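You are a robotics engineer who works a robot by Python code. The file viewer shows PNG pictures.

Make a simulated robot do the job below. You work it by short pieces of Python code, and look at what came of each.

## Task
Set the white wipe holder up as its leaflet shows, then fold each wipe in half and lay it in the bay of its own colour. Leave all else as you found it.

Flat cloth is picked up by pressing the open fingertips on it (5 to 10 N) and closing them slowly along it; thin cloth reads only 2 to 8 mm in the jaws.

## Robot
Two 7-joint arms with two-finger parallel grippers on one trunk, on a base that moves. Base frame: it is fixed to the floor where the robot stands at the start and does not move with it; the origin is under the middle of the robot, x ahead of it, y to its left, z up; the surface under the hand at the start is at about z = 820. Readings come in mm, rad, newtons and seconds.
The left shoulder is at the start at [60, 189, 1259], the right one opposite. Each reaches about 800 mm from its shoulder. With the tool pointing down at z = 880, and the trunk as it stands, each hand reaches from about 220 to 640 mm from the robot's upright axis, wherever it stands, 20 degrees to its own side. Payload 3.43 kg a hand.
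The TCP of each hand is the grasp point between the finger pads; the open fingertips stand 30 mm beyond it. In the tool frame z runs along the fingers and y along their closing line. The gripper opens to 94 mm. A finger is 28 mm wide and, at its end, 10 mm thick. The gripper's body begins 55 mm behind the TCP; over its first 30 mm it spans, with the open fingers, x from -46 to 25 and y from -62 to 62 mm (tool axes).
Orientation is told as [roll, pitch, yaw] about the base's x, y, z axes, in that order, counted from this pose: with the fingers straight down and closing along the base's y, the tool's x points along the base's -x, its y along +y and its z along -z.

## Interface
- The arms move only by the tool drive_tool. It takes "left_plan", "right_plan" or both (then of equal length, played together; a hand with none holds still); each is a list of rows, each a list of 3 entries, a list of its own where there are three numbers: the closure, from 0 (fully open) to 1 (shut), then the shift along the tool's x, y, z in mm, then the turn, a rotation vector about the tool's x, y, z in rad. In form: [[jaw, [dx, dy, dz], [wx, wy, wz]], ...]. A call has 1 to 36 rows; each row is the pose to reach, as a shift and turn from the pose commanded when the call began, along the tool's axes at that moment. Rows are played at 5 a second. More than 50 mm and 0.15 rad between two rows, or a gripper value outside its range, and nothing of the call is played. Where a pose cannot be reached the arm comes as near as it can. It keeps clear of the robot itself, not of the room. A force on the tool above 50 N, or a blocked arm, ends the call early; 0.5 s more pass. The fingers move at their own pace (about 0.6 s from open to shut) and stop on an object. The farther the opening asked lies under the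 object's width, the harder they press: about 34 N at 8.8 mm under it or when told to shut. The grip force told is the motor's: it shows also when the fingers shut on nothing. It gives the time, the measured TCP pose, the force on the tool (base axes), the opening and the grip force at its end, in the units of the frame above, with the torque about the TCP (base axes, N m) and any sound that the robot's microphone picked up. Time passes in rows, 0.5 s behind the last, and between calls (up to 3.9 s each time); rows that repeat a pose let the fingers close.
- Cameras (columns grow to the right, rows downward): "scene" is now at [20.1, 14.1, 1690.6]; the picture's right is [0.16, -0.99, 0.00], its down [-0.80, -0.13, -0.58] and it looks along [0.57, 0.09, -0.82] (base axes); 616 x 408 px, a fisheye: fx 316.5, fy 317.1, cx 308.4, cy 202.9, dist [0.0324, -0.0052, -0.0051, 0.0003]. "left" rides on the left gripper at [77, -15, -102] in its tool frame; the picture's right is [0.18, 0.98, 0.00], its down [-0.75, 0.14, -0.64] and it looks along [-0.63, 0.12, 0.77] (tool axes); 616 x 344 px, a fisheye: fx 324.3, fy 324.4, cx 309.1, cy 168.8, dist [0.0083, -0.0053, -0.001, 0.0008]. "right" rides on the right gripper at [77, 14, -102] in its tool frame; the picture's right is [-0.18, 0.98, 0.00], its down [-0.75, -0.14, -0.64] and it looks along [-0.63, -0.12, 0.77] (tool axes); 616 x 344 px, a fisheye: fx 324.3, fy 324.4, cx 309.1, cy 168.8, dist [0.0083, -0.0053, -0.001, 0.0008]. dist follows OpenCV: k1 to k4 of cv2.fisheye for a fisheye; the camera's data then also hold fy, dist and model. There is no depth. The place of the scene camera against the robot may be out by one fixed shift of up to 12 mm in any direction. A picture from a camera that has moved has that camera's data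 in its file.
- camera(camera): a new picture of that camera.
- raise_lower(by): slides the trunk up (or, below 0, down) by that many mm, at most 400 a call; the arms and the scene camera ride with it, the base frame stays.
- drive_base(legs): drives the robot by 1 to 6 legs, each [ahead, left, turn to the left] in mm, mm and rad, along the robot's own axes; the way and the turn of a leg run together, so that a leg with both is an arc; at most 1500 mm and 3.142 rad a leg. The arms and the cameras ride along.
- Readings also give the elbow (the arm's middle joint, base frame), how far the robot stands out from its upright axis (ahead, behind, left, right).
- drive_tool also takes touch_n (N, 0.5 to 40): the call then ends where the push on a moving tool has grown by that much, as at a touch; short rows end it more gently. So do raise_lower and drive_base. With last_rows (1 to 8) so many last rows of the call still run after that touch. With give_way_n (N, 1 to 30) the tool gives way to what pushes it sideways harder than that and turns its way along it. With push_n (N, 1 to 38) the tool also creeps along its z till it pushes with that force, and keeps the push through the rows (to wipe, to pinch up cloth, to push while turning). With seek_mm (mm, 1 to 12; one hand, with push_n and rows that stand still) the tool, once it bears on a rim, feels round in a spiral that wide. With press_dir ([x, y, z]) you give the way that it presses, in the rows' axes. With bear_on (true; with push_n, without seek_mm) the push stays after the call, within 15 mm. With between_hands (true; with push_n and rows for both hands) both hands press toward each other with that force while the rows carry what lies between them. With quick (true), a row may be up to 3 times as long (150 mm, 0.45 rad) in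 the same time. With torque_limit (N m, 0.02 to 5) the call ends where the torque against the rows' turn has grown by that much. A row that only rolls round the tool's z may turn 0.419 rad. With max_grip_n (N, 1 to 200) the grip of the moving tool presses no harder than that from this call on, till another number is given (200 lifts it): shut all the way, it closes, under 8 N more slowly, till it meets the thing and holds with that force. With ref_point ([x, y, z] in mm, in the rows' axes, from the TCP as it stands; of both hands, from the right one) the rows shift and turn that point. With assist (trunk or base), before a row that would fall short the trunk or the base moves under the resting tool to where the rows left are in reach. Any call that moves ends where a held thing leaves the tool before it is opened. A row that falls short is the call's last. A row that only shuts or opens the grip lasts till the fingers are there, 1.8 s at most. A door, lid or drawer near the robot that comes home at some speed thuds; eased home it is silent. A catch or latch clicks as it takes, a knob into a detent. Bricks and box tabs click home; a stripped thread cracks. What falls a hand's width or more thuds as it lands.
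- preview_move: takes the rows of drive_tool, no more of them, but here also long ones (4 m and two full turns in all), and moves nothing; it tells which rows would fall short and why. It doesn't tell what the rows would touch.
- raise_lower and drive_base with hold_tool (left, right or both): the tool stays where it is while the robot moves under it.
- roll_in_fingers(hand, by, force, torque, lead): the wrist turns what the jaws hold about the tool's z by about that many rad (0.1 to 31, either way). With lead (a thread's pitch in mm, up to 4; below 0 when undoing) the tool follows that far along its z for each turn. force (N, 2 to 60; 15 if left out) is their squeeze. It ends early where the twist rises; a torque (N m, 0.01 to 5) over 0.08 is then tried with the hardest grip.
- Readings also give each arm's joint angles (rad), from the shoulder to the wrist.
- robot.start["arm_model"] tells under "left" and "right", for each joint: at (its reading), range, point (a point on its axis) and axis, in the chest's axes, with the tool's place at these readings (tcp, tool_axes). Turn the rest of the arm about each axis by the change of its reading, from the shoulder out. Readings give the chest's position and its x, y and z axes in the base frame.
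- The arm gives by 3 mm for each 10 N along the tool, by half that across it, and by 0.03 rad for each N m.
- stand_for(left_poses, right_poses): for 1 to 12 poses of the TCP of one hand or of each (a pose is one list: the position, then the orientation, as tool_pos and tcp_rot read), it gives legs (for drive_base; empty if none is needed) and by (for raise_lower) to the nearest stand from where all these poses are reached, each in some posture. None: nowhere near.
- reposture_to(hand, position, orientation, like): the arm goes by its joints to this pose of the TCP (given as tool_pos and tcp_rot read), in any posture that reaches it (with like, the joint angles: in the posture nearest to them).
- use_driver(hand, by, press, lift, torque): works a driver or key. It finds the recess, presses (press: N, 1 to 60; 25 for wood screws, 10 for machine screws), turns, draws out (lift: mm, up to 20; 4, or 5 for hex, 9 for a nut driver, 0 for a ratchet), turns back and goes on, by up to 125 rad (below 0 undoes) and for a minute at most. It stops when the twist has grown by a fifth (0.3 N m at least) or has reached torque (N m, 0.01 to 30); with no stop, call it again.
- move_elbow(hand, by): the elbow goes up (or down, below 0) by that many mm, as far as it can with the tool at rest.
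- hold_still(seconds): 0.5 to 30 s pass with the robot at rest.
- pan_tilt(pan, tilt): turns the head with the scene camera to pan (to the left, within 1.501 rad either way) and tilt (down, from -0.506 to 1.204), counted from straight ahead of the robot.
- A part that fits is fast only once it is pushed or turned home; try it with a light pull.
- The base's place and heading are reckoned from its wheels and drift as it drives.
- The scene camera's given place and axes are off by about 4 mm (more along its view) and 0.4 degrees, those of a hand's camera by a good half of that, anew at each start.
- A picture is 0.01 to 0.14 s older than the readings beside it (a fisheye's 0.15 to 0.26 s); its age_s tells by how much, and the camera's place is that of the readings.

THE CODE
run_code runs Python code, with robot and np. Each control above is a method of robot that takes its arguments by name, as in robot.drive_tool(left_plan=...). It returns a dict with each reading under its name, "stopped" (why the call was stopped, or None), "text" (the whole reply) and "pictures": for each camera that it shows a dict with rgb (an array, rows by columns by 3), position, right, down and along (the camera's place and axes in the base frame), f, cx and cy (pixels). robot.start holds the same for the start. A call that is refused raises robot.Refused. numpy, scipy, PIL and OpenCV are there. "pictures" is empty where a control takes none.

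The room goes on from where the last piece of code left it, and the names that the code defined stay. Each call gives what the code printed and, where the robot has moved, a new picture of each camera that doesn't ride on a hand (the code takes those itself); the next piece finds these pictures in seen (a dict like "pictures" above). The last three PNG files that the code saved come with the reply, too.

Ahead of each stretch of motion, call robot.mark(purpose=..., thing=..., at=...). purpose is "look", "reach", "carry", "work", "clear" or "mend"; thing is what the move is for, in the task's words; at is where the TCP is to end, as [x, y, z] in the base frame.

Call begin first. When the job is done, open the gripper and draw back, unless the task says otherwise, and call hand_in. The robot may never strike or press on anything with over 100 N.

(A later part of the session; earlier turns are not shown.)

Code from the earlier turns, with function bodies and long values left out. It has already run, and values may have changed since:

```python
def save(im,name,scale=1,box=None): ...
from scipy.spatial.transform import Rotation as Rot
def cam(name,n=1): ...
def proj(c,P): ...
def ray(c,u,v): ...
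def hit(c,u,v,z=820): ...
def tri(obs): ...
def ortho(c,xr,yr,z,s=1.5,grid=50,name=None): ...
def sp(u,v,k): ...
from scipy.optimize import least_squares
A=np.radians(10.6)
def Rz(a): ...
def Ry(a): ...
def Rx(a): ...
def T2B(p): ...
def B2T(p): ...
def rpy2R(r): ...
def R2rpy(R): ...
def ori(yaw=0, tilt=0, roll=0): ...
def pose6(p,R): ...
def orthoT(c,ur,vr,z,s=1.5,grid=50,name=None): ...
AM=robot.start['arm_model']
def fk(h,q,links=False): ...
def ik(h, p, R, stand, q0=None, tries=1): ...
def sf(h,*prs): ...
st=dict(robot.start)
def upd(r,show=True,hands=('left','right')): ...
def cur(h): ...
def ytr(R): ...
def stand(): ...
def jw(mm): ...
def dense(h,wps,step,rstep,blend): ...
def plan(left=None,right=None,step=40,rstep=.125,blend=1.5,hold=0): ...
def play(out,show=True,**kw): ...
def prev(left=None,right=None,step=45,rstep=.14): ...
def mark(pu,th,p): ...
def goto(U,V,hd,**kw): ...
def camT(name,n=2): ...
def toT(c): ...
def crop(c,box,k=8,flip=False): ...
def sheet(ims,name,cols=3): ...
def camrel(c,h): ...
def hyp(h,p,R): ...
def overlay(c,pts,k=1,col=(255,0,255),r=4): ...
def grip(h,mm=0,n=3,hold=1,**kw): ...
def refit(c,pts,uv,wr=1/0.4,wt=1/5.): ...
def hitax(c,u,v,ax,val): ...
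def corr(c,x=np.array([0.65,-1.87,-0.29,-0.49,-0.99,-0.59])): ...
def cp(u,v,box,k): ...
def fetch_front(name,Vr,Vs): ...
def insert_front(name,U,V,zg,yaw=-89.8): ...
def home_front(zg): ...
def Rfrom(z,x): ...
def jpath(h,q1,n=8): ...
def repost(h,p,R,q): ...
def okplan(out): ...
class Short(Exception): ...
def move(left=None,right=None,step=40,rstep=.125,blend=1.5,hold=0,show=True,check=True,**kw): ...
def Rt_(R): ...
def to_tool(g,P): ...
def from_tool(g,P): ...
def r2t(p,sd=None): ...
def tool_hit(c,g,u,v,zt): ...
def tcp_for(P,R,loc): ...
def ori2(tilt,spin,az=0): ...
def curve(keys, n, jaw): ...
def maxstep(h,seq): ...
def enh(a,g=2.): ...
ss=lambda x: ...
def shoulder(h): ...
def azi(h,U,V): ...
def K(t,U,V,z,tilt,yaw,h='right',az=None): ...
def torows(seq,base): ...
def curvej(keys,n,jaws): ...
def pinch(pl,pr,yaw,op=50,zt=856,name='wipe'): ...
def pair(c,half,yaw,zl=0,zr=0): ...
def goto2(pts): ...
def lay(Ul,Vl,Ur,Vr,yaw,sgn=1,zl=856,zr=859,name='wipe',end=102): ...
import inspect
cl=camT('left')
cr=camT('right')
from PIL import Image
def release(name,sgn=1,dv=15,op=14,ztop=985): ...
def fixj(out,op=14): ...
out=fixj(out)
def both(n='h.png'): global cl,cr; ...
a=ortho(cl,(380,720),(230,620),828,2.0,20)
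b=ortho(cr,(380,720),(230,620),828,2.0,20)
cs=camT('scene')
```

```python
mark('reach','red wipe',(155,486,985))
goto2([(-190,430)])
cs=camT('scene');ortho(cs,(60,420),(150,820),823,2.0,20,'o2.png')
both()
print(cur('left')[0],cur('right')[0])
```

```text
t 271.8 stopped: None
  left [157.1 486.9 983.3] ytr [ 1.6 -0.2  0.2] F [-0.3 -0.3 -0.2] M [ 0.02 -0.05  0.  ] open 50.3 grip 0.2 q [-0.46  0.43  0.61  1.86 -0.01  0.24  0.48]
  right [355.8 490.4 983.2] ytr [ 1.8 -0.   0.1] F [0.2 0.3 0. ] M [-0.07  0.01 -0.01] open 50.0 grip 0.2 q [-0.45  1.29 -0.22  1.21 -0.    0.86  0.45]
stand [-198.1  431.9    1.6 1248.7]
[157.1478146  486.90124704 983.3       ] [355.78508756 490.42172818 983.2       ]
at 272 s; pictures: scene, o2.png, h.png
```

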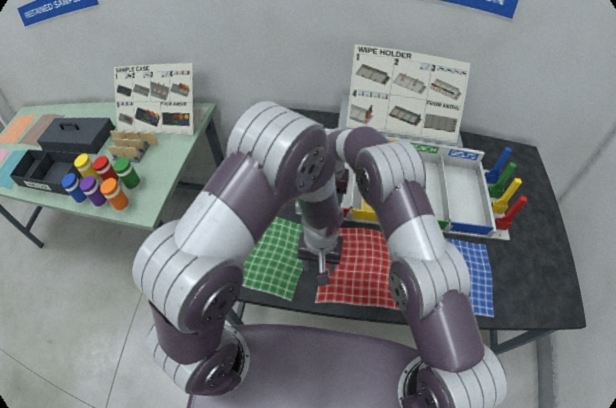

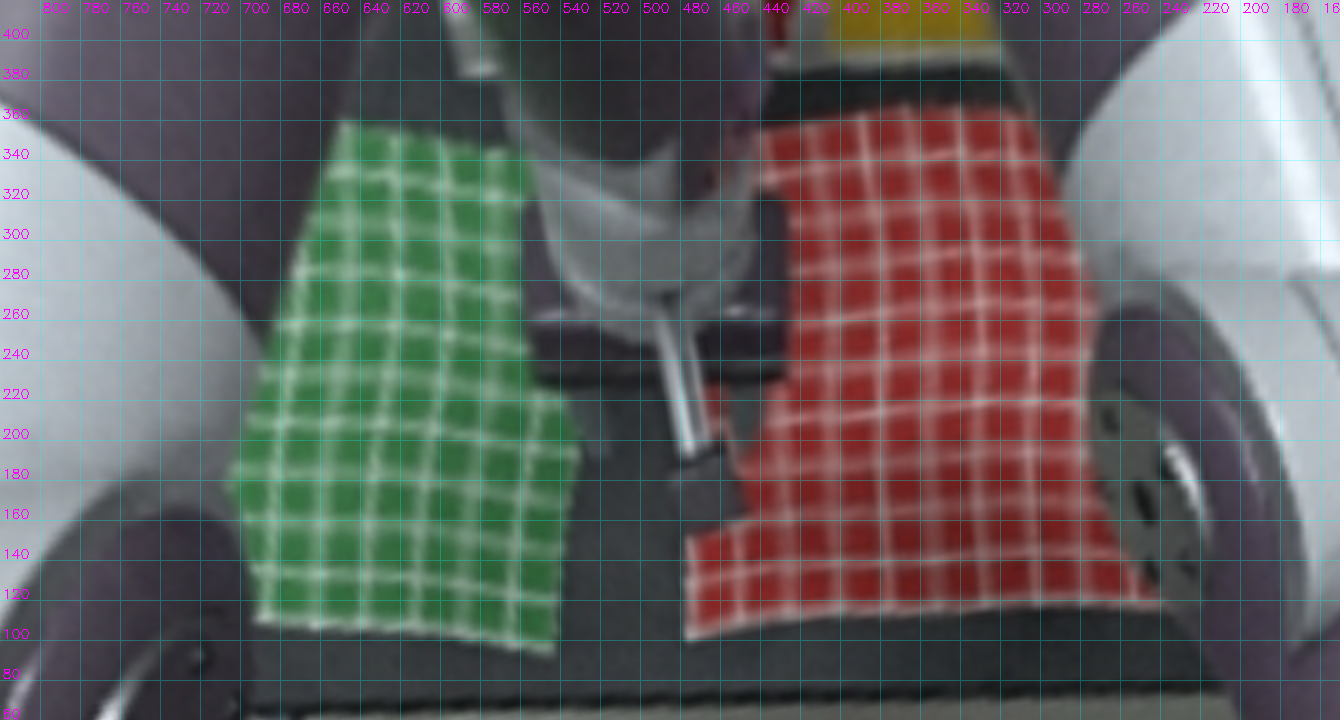

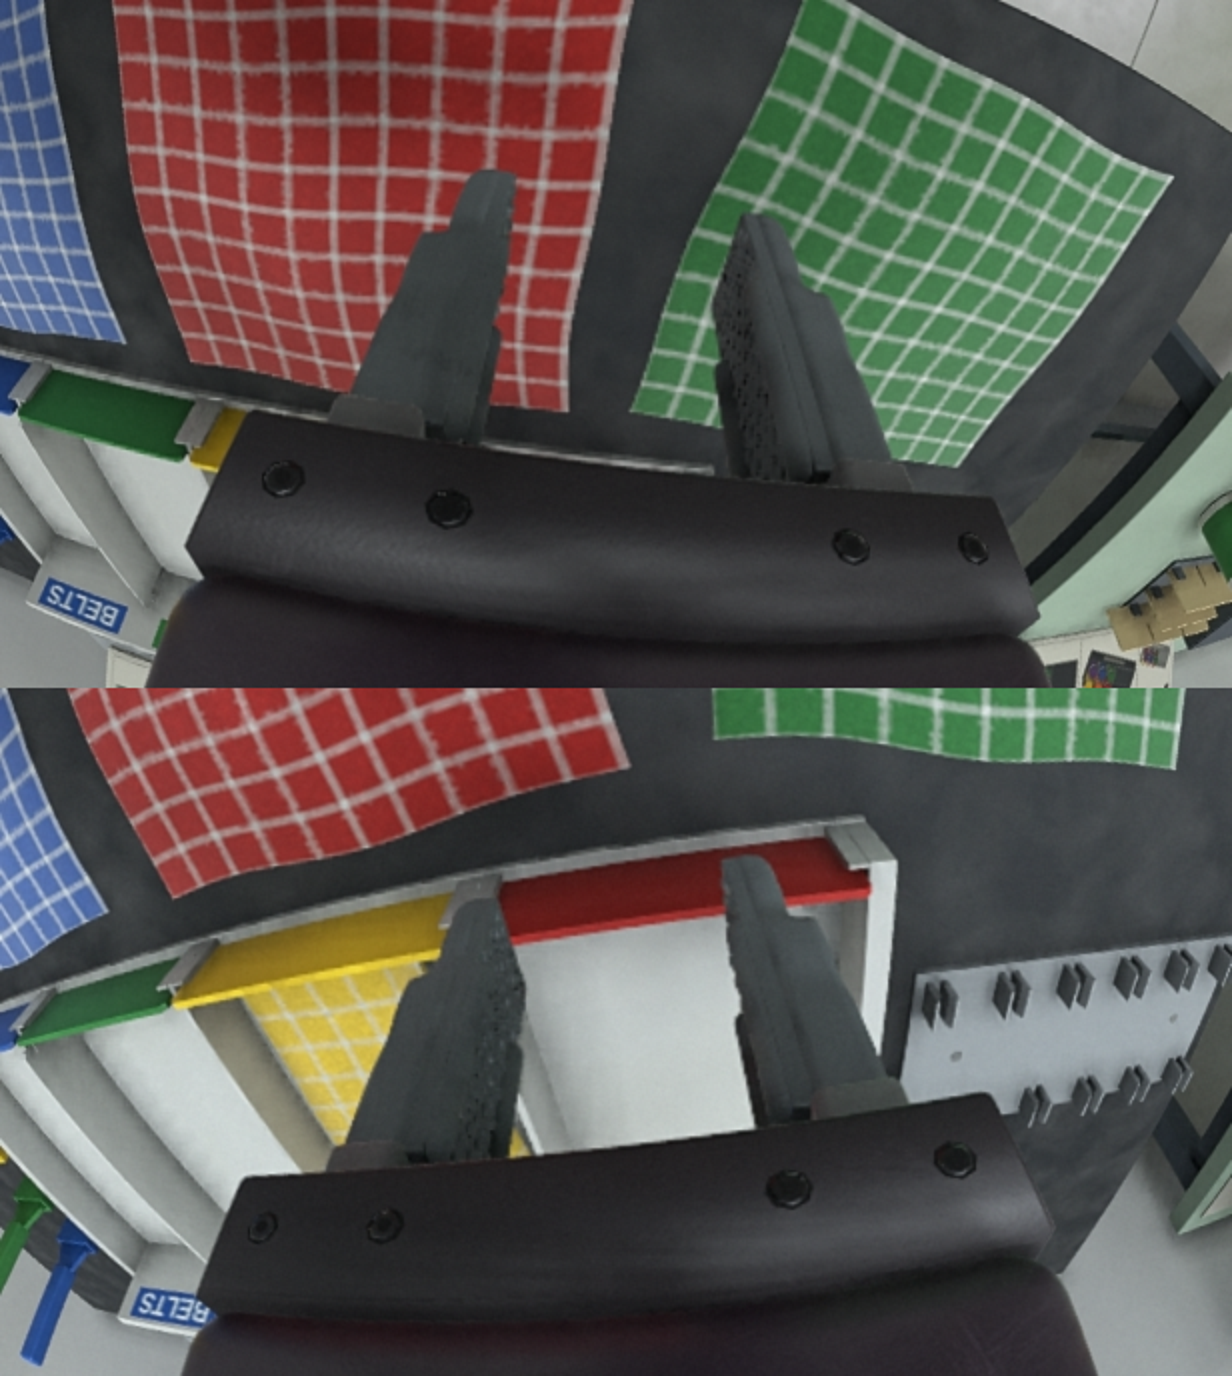

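```python
a=ortho(cl,(80,400),(210,520),823,2.5,20);b=ortho(cr,(80,400),(210,520),823,2.5,20)
Image.fromarray(np.hstack([a,b])).save('o.png')
for n,c,pts in(('L',cl,[(190,361),(568,411),(631,411),(959,466),(1173,177),(126,343)]),('R',cr,[(175,898-688),(630,767-688),(714,739-688),(1175,769-688),(108,912-688)])):
    for u,v in pts: print(n,(u,v),np.round(hit(c,*sp(u,v,2),823),1))
```

```text
L (190, 361) [370.7 253.6 823. ]
L (568, 411) [355.6 499.6 823. ]
L (631, 411) [347.8 535.6 823. ]
L (959, 466) [361.5 783.  823. ]
L (1173, 177) [113.2 800.  823. ]
L (126, 343) [366.8 200.8 823. ]
R (175, 210) [370.7 250.4 823. ]
R (630, 79) [358.2 495.6 823. ]
R (714, 51) [350.5 531.3 823. ]
R (1175, 81) [367.9 781.9 823. ]
R (108, 224) [365.8 194.6 823. ]
at 272 s; pictures: o.png
```

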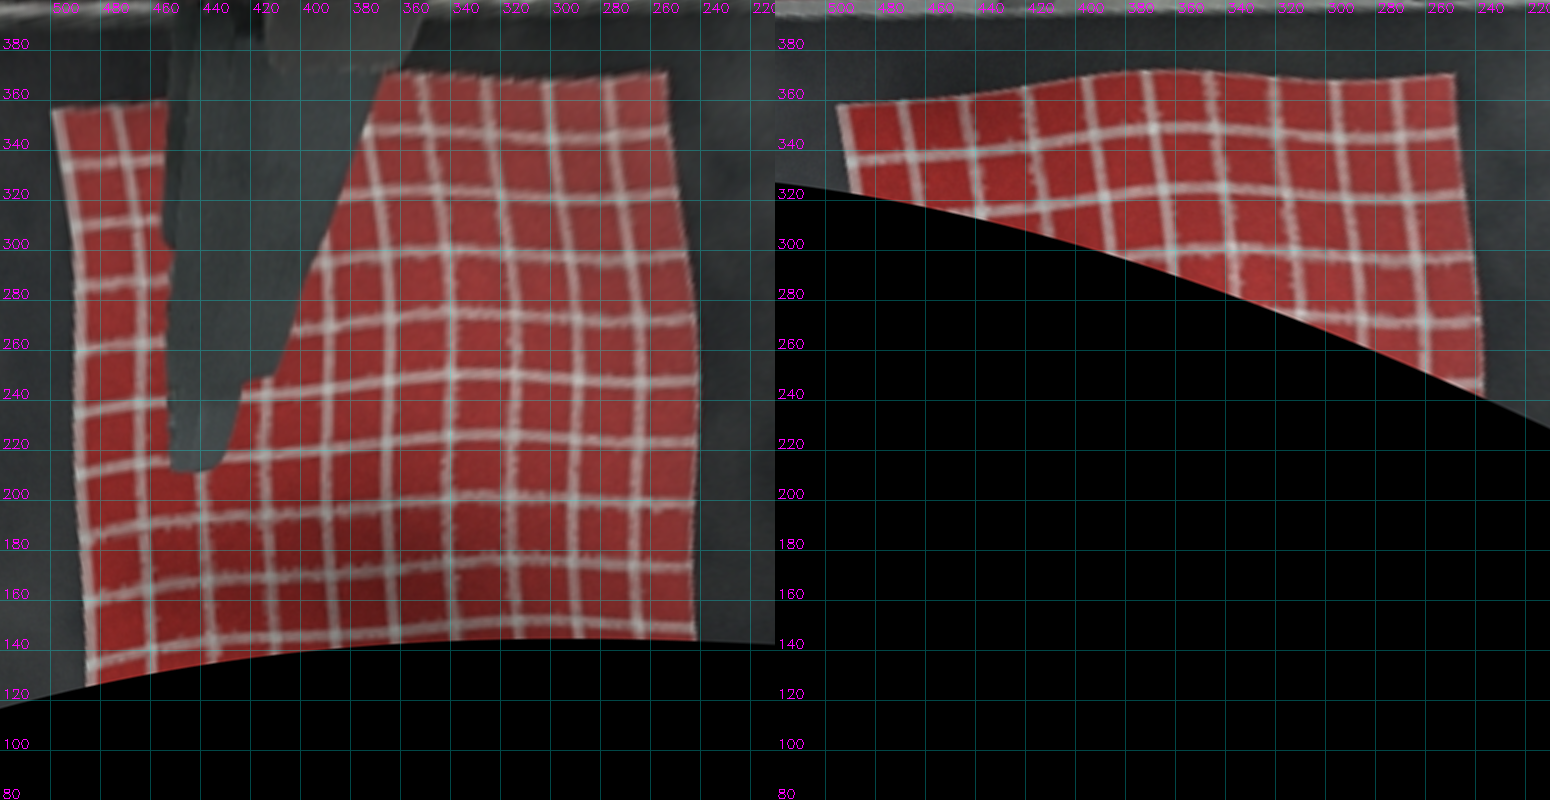

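```python
R=ori(2.8)
mark('reach','red wipe',(149,363.5,900))
move(left=[((149,375,940),R,50),((149,363.5,900),R,50,25)],right=[((346,382,940),R,50),((346,370.3,900),R,50,25)],step=40)
both()
a=ortho(cl,(80,400),(210,520),823,2.5,20);b=ortho(cr,(80,400),(210,520),823,2.5,20)
Image.fromarray(np.hstack([a,b])).save('o.png')
```

```text
t 274.1 stopped: None
  | left joints allow a turn about the tool's z of: [2.094, -2.094] | right joints allow a turn about the tool's z of: [2.793, -3.142]
  left [147.2 363.7 900.7] ytr [2.7 0.3 0.1] F [-0.3 -0.1  0. ] M [ 0.02 -0.05  0.  ] open 50.3 grip 0.0 q [-0.77  0.8   0.57  1.51 -0.02  0.26  0.81]
  right [344.  370.8 901.2] ytr [2.8 0.3 0.1] F [0.1 0.6 0.2] M [-0.08  0.01 -0.01] open 50.0 grip 0.1 q [-0.24  1.28 -0.09  1.4   0.    0.55  0.21]
at 274 s; pictures: scene, h.png, o.png
```

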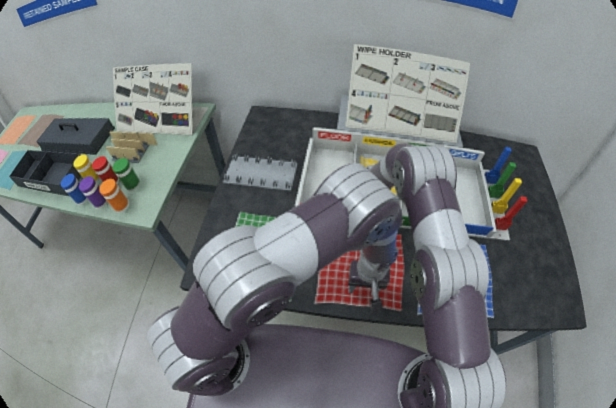

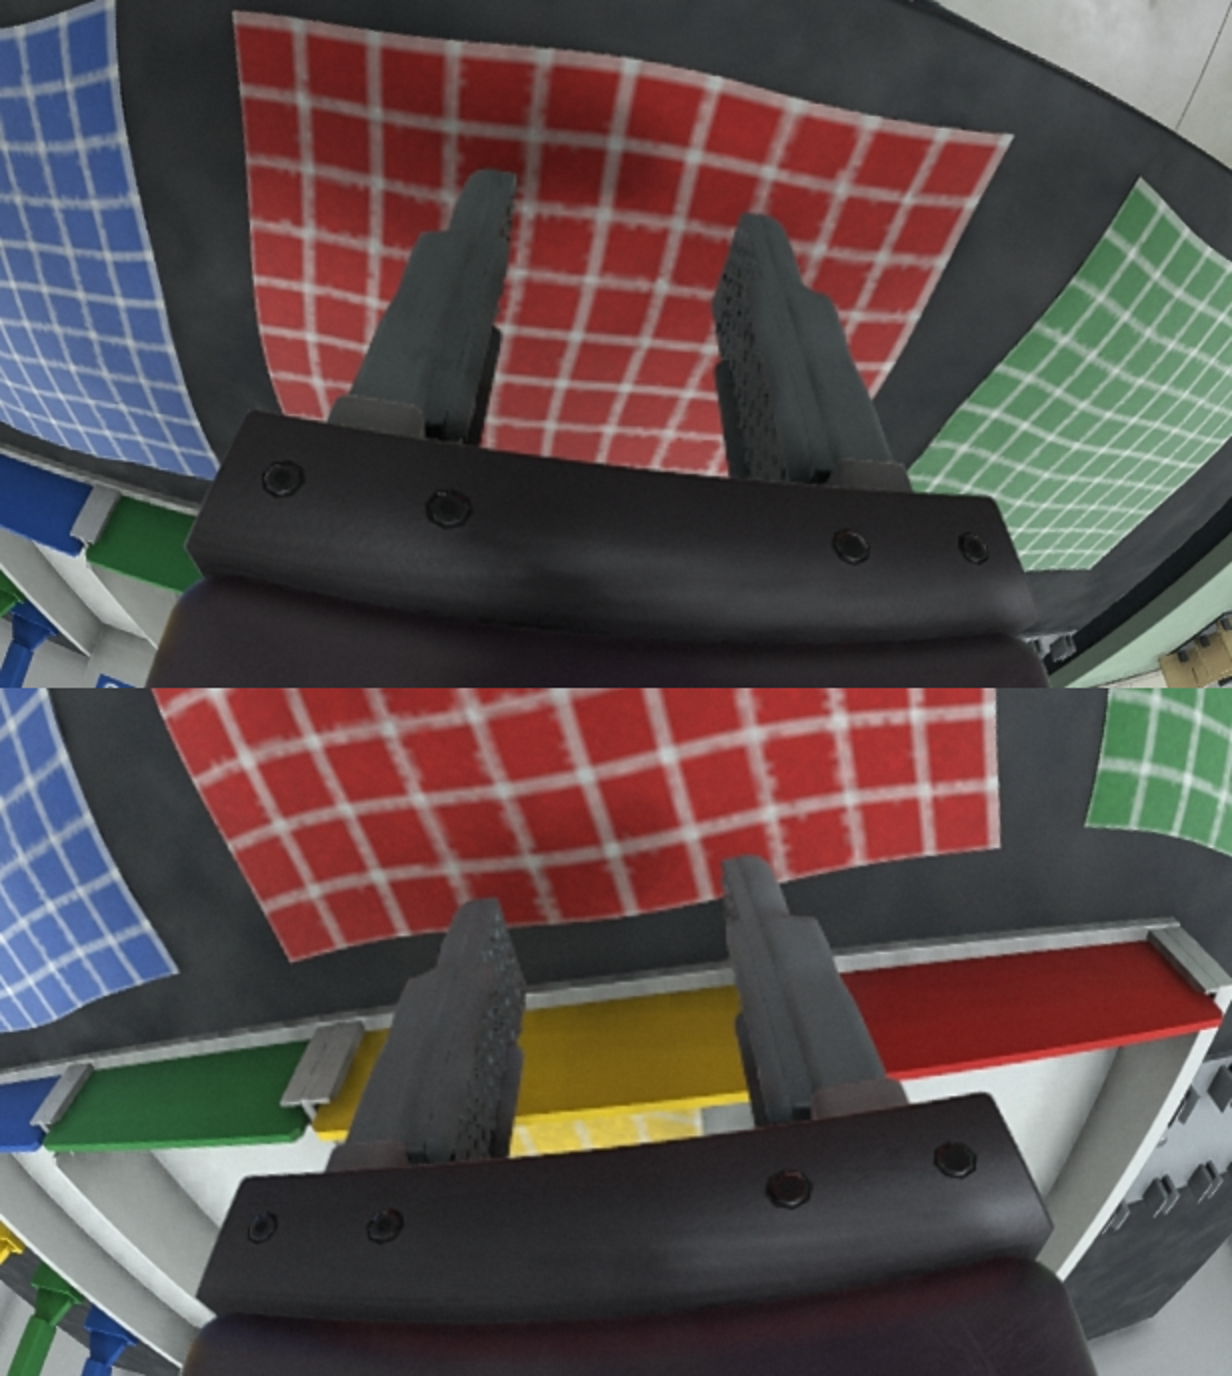

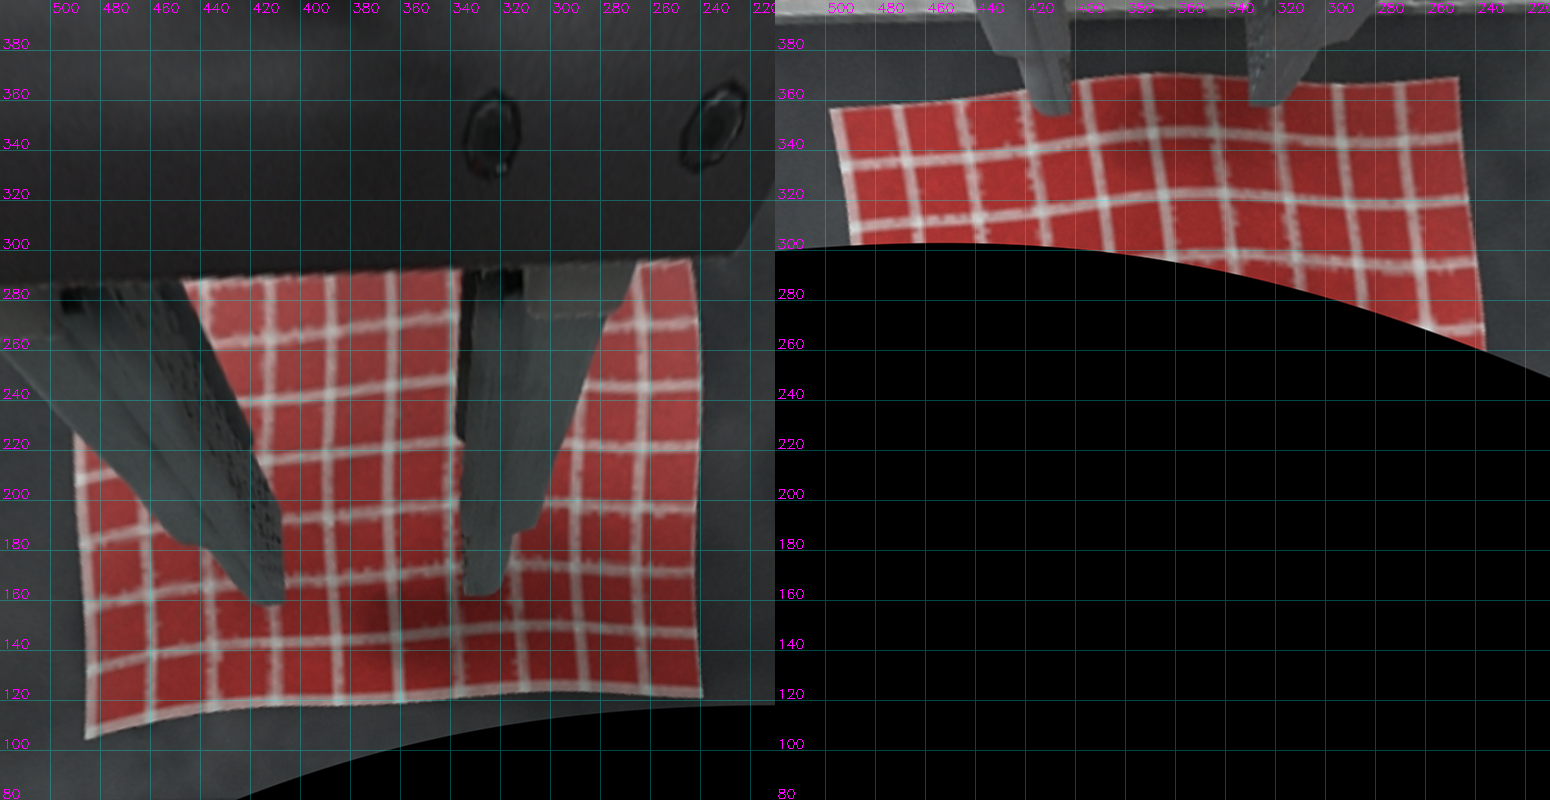

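```python
r=pinch((146,363.2),(345,370.7),2.8,name='red wipe')
both()
```

```text
t 275.4 stopped: None
  | left joints allow a turn about the tool's z of: [3.665, -2.094] | right joints allow a turn about the tool's z of: [2.793, -3.142] | the left forearm leant on something, up to 47 N | hardest press of base, trunk or arm so far: 46 N
  left [146.9 362.7 856.1] ytr [ 2.8  0.1 -0.2] F [-0.1 -0.4  0.2] M [ 0.06 -0.01  0.  ] open 50.3 grip 0.1 q [-0.77  0.85  0.74  1.29  0.    0.26  0.79]
  right [344.6 370.6 856.3] ytr [2.7 0.1 0.1] F [0.1 0.6 0.2] M [-0.1   0.01 -0.01] open 50.0 grip 0.1 q [-0.24  1.44 -0.15  1.33  0.    0.52  0.22]
t 284.3 stopped: None
  | left joints allow a turn about the tool's z of: [3.665, -2.094] | right joints allow a turn about the tool's z of: [2.793, -3.142] | hardest press of base, trunk or arm so far: 46 N
  left [146.1 363.  850.1] ytr [ 3.2 -0.  -0.4] F [ 0.5 -0.3  7. ] M [0.02 0.04 0.01] open 3.0 grip 5.2 q [-0.77  0.88  0.74  1.27  0.02  0.25  0.78]
  right [344.9 371.8 853.2] ytr [2.8 0.1 0. ] F [-1.8  0.7  7. ] M [-0.02  0.    0.01] open 3.0 grip 8.4 q [-0.24  1.46 -0.15  1.3  -0.    0.53  0.22]
at 284 s; hardest press of base, trunk or arm so far: 46 N; pictures: scene, h.png
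```

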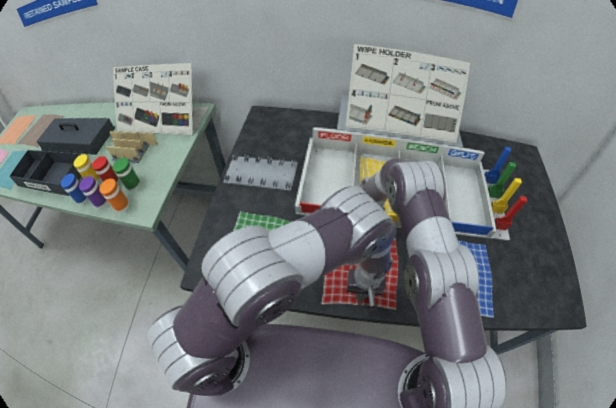

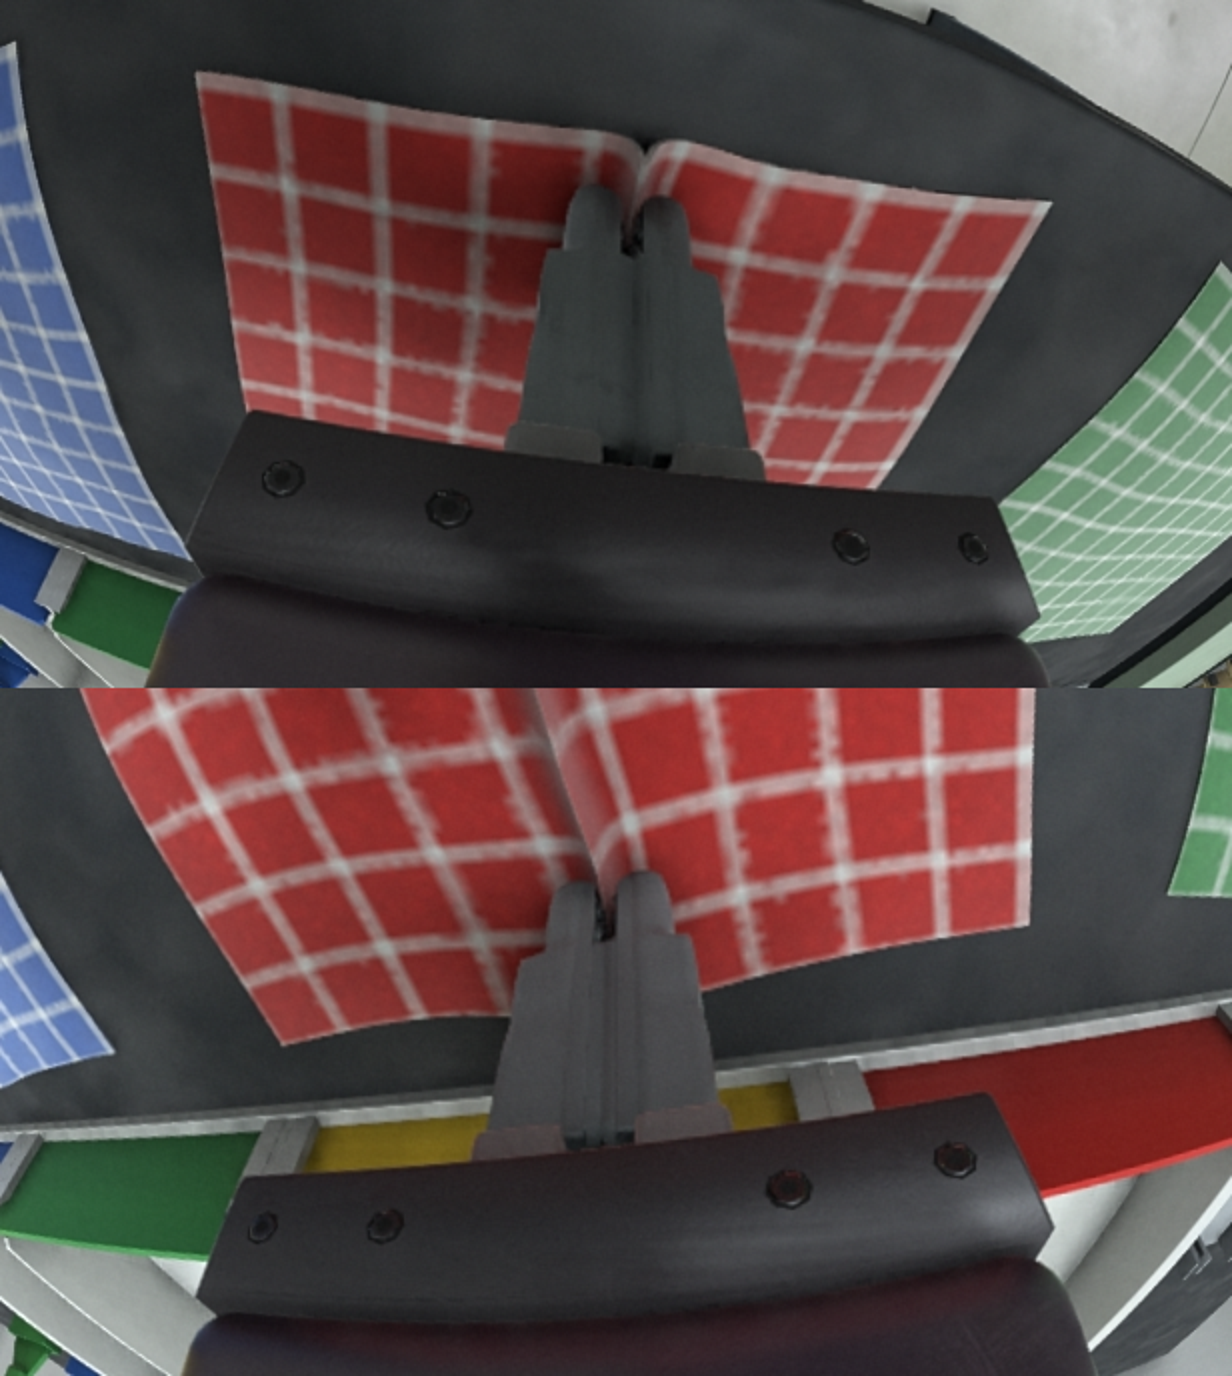

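```python
def segd(a,b,c,d):
    s=np.linspace(0,1,21)[:,None];P=a+(b-a)*s;Q=c+(d-c)*s
    D=np.linalg.norm(P[:,None]-Q[None],axis=-1);return D.min()
def rep(ql,qr,show=True):
    Pl,_,L=fk('left',ql,True);Pr,_,Rr=fk('right',qr,True)
    L=np.vstack([L,Pl]);Rr=np.vstack([Rr,Pr])
    if show: print(np.round(L).tolist());print(np.round(Rr).tolist())
    D=np.array([[segd(L[i],L[i+1],Rr[j],Rr[j+1]) for j in range(1,7)] for i in range(1,7)])
    if show: print(np.round(D))
    return D.min()
print('hover');rep([-0.77,0.8,0.57,1.51,-0.02,0.26,0.81],[-0.24,1.28,-0.09,1.4,0,0.55,0.21])
print('down');rep([-0.77,0.85,0.74,1.29,0,0.26,0.79],[-0.24,1.44,-0.15,1.33,0,0.52,0.22])
print('before');rep([-0.46,0.43,0.61,1.86,-0.01,0.24,0.48],[-0.45,1.29,-0.22,1.21,0,0.86,0.45])
cs=camT('scene',3);Image.fromarray(cs['rgb']).crop((150,100,560,408)).resize((1435,1078),Image.LANCZOS).save('s.png')
```

```text
hover
[[59.0, 188.0, -99.0], [59.0, 188.0, 1.0], [141.0, 108.0, 111.0], [258.0, -5.0, 109.0], [298.0, -44.0, 34.0], [332.0, -77.0, -144.0], [332.0, -76.0, -214.0], [333.0, -76.0, -349.0]]
[[59.0, -190.0, -100.0], [59.0, -190.0, 0.0], [207.0, -154.0, 46.0], [363.0, -116.0, 73.0], [435.0, -98.0, 17.0], [529.0, -75.0, -139.0], [529.0, -75.0, -209.0], [530.0, -75.0, -344.0]]
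[[278. 278. 318. 372. 497. 536.]
 [169. 141. 157. 221. 374. 424.]
 [143.  91. 104. 149. 291. 337.]
 [143.  91. 104. 140. 197. 208.]
 [240. 215. 192. 172. 197. 197.]
 [298. 283. 254. 207. 197. 197.]]
down
[[59.0, 188.0, -99.0], [59.0, 188.0, 1.0], [145.0, 105.0, 105.0], [258.0, -5.0, 68.0], [298.0, -44.0, -7.0], [333.0, -77.0, -185.0], [333.0, -77.0, -255.0], [333.0, -77.0, -390.0]]
[[59.0, -190.0, -100.0], [59.0, -190.0, 0.0], [212.0, -153.0, 21.0], [370.0, -114.0, 32.0], [441.0, -96.0, -26.0], [530.0, -75.0, -185.0], [530.0, -75.0, -255.0], [530.0, -74.0, -390.0]]
[[279. 279. 322. 381. 515. 557.]
 [161. 138. 160. 224. 377. 428.]
 [141.  92. 107. 153. 294. 341.]
 [141.  92. 107. 143. 197. 210.]
 [250. 219. 193. 172. 197. 197.]
 [310. 288. 254. 206. 197. 197.]]
before
[[59.0, 188.0, -99.0], [59.0, 188.0, 1.0], [118.0, 158.0, 145.0], [257.0, 90.0, 195.0], [306.0, 65.0, 120.0], [345.0, 46.0, -59.0], [345.0, 46.0, -129.0], [346.0, 46.0, -264.0]]
[[59.0, -190.0, -100.0], [59.0, -190.0, 0.0], [197.0, -124.0, 44.0], [337.0, -56.0, 90.0], [416.0, -17.0, 60.0], [542.0, 43.0, -59.0], [542.0, 44.0, -129.0], [543.0, 44.0, -264.0]]
[[309. 299. 311. 356. 484. 513.]
 [268. 196. 196. 235. 385. 435.]
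 [231. 129. 128. 151. 297. 344.]
 [220. 119. 113. 121. 197. 209.]
 [248. 181. 153. 145. 197. 197.]
 [285. 242. 212. 189. 197. 197.]]
at 284 s; hardest press of base, trunk or arm so far: 46 N; pictures: s.png
```

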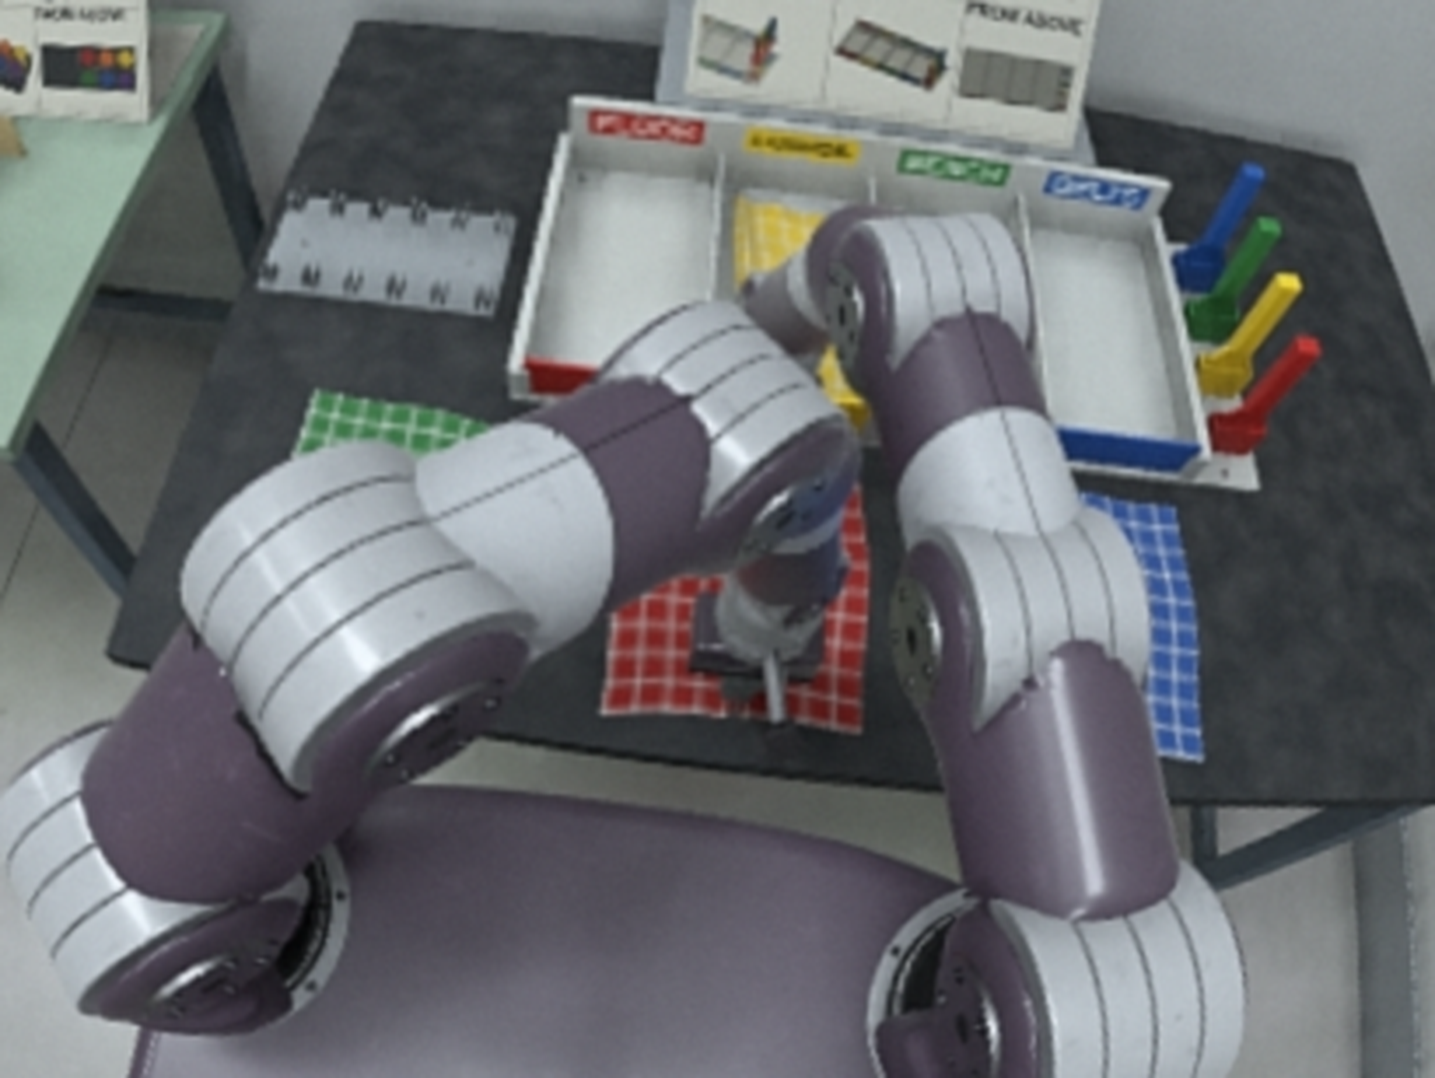

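```python
def clr(LW,RW,s,ql,qr):
    o=[]
    for (pl,Rl),(pr,Rr_) in zip(LW,RW):
        el,ql=ik('left',pl,Rl,s,ql);er,qr=ik('right',pr,Rr_,s,qr)
        o.append((round(rep(ql,qr,False)),el,er,ql[5],qr[5]))
    return o
s=stand();ql0=np.array(st['left_joint angles']);qr0=np.array(st['right_joint angles'])
R=ori(2)
for z in (853,1000):
    offs=[-76,-40,0,40,80,110]
    print(z,[ (o,)+tuple(float(x) for x in c) for o,c in zip(offs,clr([((146,s[1]+o+7,z),R) for o in offs],[((345,s[1]+o+14,z),R) for o in offs],s,ql0,qr0))])
pl,_=cur('left');pr,_=cur('right')
def liftplan(prof,yaw_end,name):
    pl,Rl=cur('left');pr,Rr_=cur('right');L=np.linalg.norm((pr-pl)[:2])-.8
    LW=[];RW=[]
    for dz,vl,vr,v in prof:
        a=pl+[0,vl,dz];b=pr+[0,vr,dz];c=(a+b)/2;y=np.degrees(np.arctan2(b[1]-a[1],b[0]-a[0]))
        (a,Ra),(b,Rb)=pair(c,L/2,y,-1.5,1.5)
        LW.append((a,Ra,0,v));RW.append((b,Rb,0,v))
    return LW,RW
LW,RW=liftplan([(16,11,3,8),(50,34,20,16),(110,58,50,25),(172,74,71,30)],1.6,'red')
print([ (np.round(a[0]),np.round(b[0])) for a,b in zip(LW,RW)])
print(clr([w[:2] for w in LW],[w[:2] for w in RW],s,ql0,qr0))
out=plan(LW,RW,blend=1.2);print(okplan(out),len(out['left']))
```

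```text
853 [(-76, 91.0, 0.0, 0.0, 0.28, 0.57), (-40, 91.0, 0.0, 0.0, 0.21, 0.61), (0, 92.0, 0.0, 0.0, 0.14, 0.69), (40, 94.0, 0.0, 0.0, 0.09, 0.79), (80, 101.0, 0.0, 1.0, 0.04, 0.93), (110, 105.0, 0.0, 10.0, 0.03, 0.93)]
1000 [(-76, 105.0, 0.0, 0.0, 0.48, 0.72), (-40, 113.0, 0.0, 0.0, 0.43, 0.76), (0, 114.0, 0.0, 0.0, 0.37, 0.81), (40, 116.0, 0.0, 0.0, 0.33, 0.89), (80, 119.0, 0.0, 4.3, 0.29, 0.93), (110, 122.0, 0.0, 11.4, 0.27, 0.93)]
[(array([146., 374., 866.]), array([345., 375., 869.])), (array([146., 397., 900.]), array([345., 392., 903.])), (array([146., 421., 960.]), array([345., 422., 963.])), (array([ 146.,  437., 1022.]), array([ 345.,  443., 1025.]))]
[(98, np.float64(0.0), np.float64(0.0), np.float64(0.27), np.float64(0.58)), (105, np.float64(0.0), np.float64(0.0), np.float64(0.26), np.float64(0.62)), (111, np.float64(0.0), np.float64(0.0), np.float64(0.31), np.float64(0.72)), (115, np.float64(0.0), np.float64(0.0), np.float64(0.41), np.float64(0.85))]
True 11
at 284 s; hardest press of base, trunk or arm so far: 46 N; pictures: scene
```

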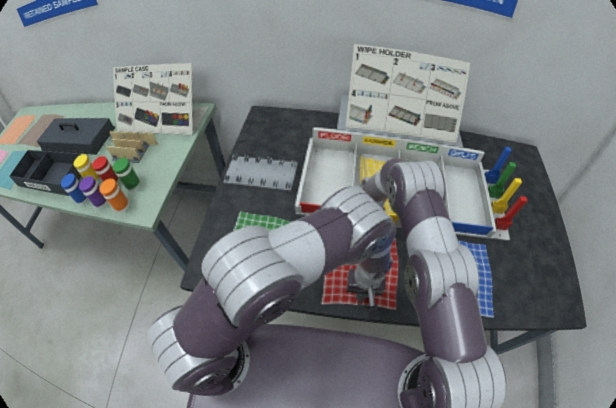

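```python
mark('work','red wipe',LW[-1][0])
r=play(out)
print(rep(st['left_joint angles'],st['right_joint angles'],False))
both()
```

```text
t 287.7 stopped: None
  | left joints allow a turn about the tool's z of: [3.491, -2.269] | right joints allow a turn about the tool's z of: [2.618, -3.316] | hardest press of base, trunk or arm so far: 46 N
  left [ 147.   436.3 1020.4] ytr [ 1.5 -0.2  0.2] F [-0.3 -0.   0. ] M [ 0.02 -0.04  0.  ] open 3.0 grip 5.3 q [-0.61  0.28  0.71  1.73 -0.    0.42  0.62]
  right [ 345.2  441.8 1020.9] ytr [ 1.5 -0.1 -0.2] F [0.2 0.5 0. ] M [-0.06  0.04  0.  ] open 3.0 grip 8.1 q [-0.37  1.11 -0.2   1.42 -0.    0.81  0.37]
120.2110311689867
at 288 s; hardest press of base, trunk or arm so far: 46 N; pictures: scene, h.png
```

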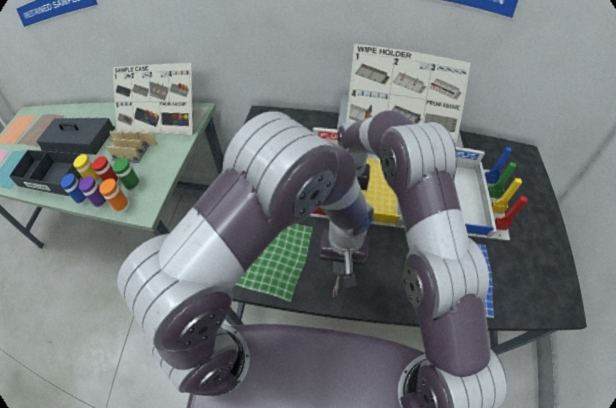

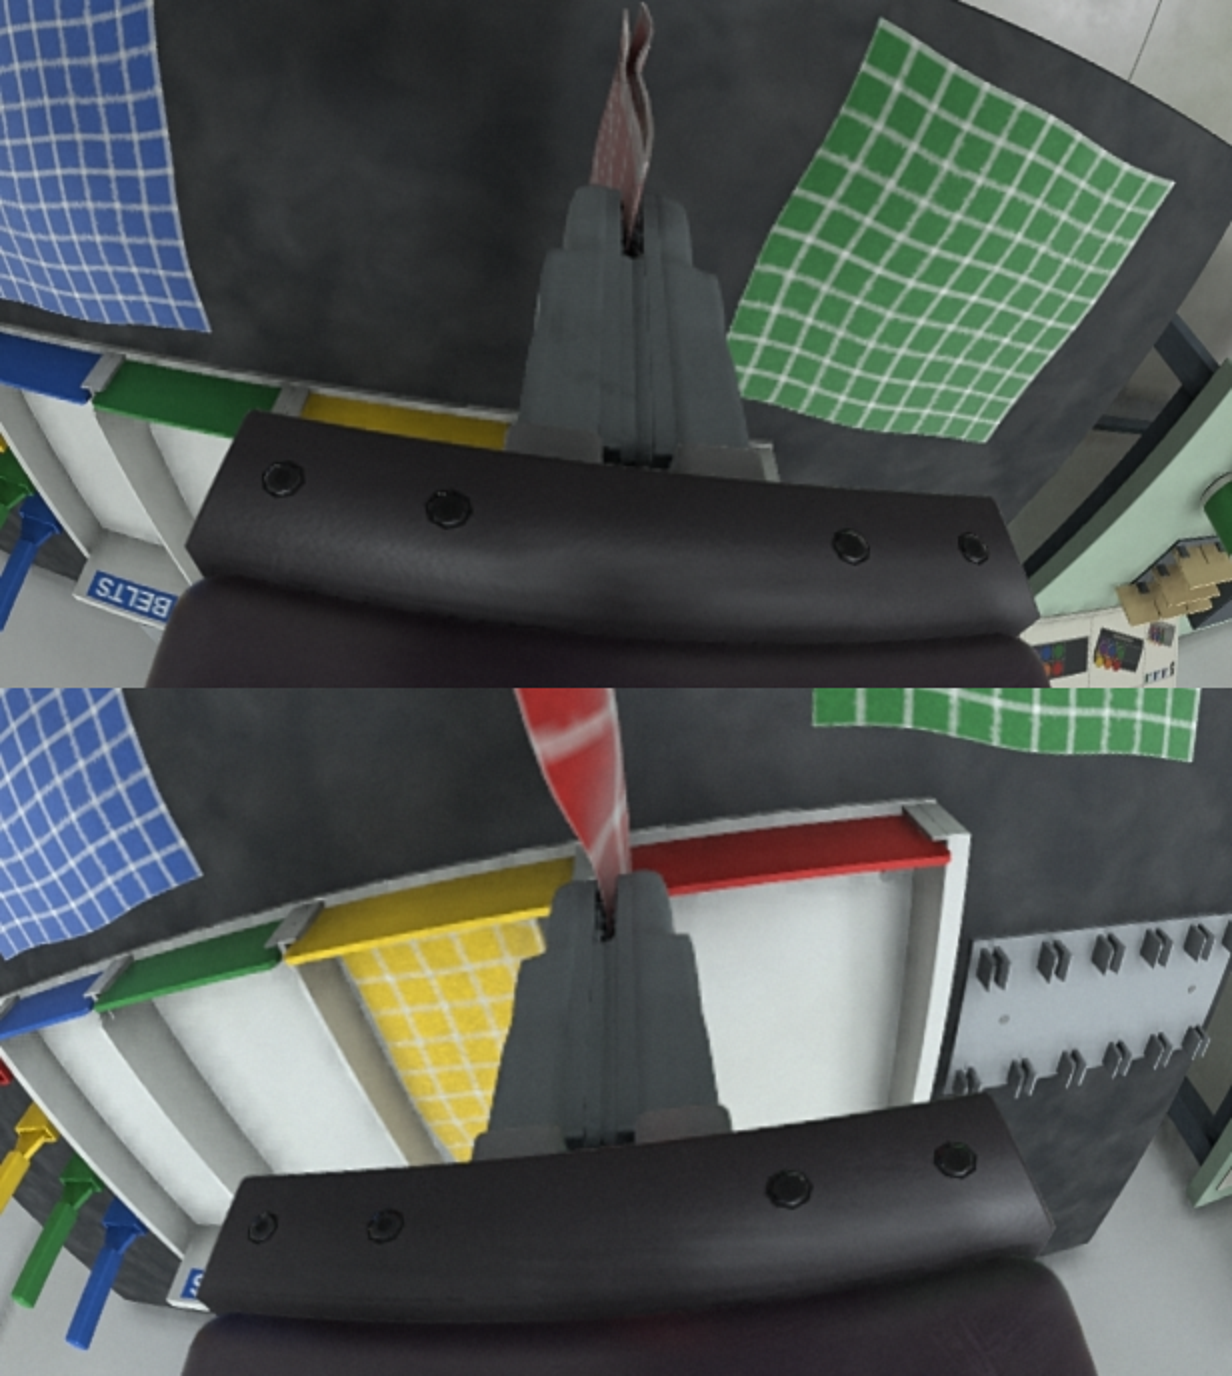

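```python
for Uq in (116,121,126): print(np.round(hitax(cl,*sp(645,4,2),0,Uq),1))
def ik6(h,p,R,s,q6,q0):
    Rc=Rz(A+np.radians(s[2]));c=T2B([s[0],s[1],s[3]]);pc=Rc.T@(T2B(p)-c);Rr_=Rc.T@R
    rg=np.array(AM[h]['range'])
    def f(q):
        P,Rt=fk(h,q);return np.r_[P-pc,200*Rot.from_matrix(Rt@Rr_.T).as_rotvec(),200*(q[5]-q6),20*q[4]]
    r=least_squares(f,np.clip(q0,rg[:,0]+.02,rg[:,1]-.02),bounds=(rg[:,0]+.01,rg[:,1]-.01),max_nfev=80)
    return np.linalg.norm(r.fun),r.x
ql0=np.array(st['left_joint angles']);qr0=np.array(st['right_joint angles'])
for hd,near in ((1.5,345),(1.5,370),(8,345)):
  for off in (-60,-20,20,60,100):
    s=(0,0,hd,1249);row=[]
    for q6l in (.24,.4):
      e1,ql=ik6('left',(near,off,862),ori(1.5),s,q6l,ql0)
      for q6r in (.55,.7,.85):
        e2,qr=ik6('right',(near+199,off+5,862),ori(1.5),s,q6r,qr0)
        row.append(round(rep(ql,qr,False)) if max(e1,e2)<2 else None)
    print(hd,near,off,row)
```

```text
[116.  440.6 858.7]
[121.  443.  828.9]
[126.  445.4 799.2]
1.5 345 -60 [None, 85, 77, None, 110, 95]
1.5 345 -20 [None, 99, 90, None, 122, 108]
1.5 345 20 [None, 110, 103, None, 132, 119]
1.5 345 60 [None, None, 114, None, None, 127]
1.5 345 100 [None, None, None, None, None, None]
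1.5 370 -60 [None, 81, 74, None, 103, 92]
1.5 370 -20 [None, None, 87, None, None, 104]
1.5 370 20 [None, None, 98, None, None, 114]
1.5 370 60 [None, None, None, None, None, None]
1.5 370 100 [None, None, None, None, None, None]
8 345 -60 [94, 84, 75, 119, 109, 94]
8 345 -20 [104, 98, 90, 129, 122, 107]
8 345 20 [None, 111, 103, None, 133, 119]
8 345 60 [None, 122, 114, None, 143, 129]
8 345 100 [None, None, 124, None, None, 138]
at 288 s; hardest press of base, trunk or arm so far: 46 N; pictures: none, as the robot has not moved
```

```python
pl,_=cur('left');pr,_=cur('right');c=(pl+pr)/2
(a,Ra),(b,Rb)=pair((c[0],c[1]-30,1029),98.9,1.5,-1.5,1.5)
mark('carry','red wipe',(451,440,1028))
move(left=[(a,Ra,0,12)],right=[(b,Rb,0,12)])
s=stand();pl,_=cur('left')
goto2([(104,s[1]+441-pl[1])])
both()
print(cur('left')[0],cur('right')[0],rep(st['left_joint angles'],st['right_joint angles'],False))
```

```text
t 289.2 stopped: None
  | left joints allow a turn about the tool's z of: [3.665, -2.269] | right joints allow a turn about the tool's z of: [2.618, -3.316] | hardest press of base, trunk or arm so far: 46 N
  left [ 146.9  406.6 1027.7] ytr [ 1.5 -0.2  0.2] F [-0.1 -0.2 -0.2] M [ 0.04 -0.03  0.  ] open 3.0 grip 4.9 q [-0.68  0.31  0.68  1.68 -0.    0.48  0.69]
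  right [ 344.6  412.  1031.1] ytr [ 1.5 -0.  -0.1] F [0.1 0.5 0. ] M [-0.08  0.01  0.  ] open 3.0 grip 7.3 q [-0.32  1.05 -0.19  1.49 -0.    0.79  0.32]
t 292.0 stopped: None
  | hardest press of base, trunk or arm so far: 46 N
  left [ 452.3  443.5 1026.9] ytr [ 1.8 -0.   0.2] F [-0.3 -0.1  0. ] M [ 0.02 -0.05  0.  ] open 3.0 grip 4.6 q [-0.68  0.31  0.68  1.68 -0.01  0.48  0.69]
  right [ 649.4  449.7 1030. ] ytr [ 1.8 -0.1 -0.2] F [0.3 0.4 0. ] M [-0.06  0.04  0.  ] open 3.0 grip 8.0 q [-0.32  1.06 -0.19  1.49 -0.    0.79  0.32]
stand [ 110.6  468.5    1.5 1248. ]
[ 452.29467784  443.46739947 1026.9       ] [ 649.40756336  449.71482815 1030.        ] 118.95348842711677
at 293 s; hardest press of base, trunk or arm so far: 46 N; pictures: scene, h.png
```

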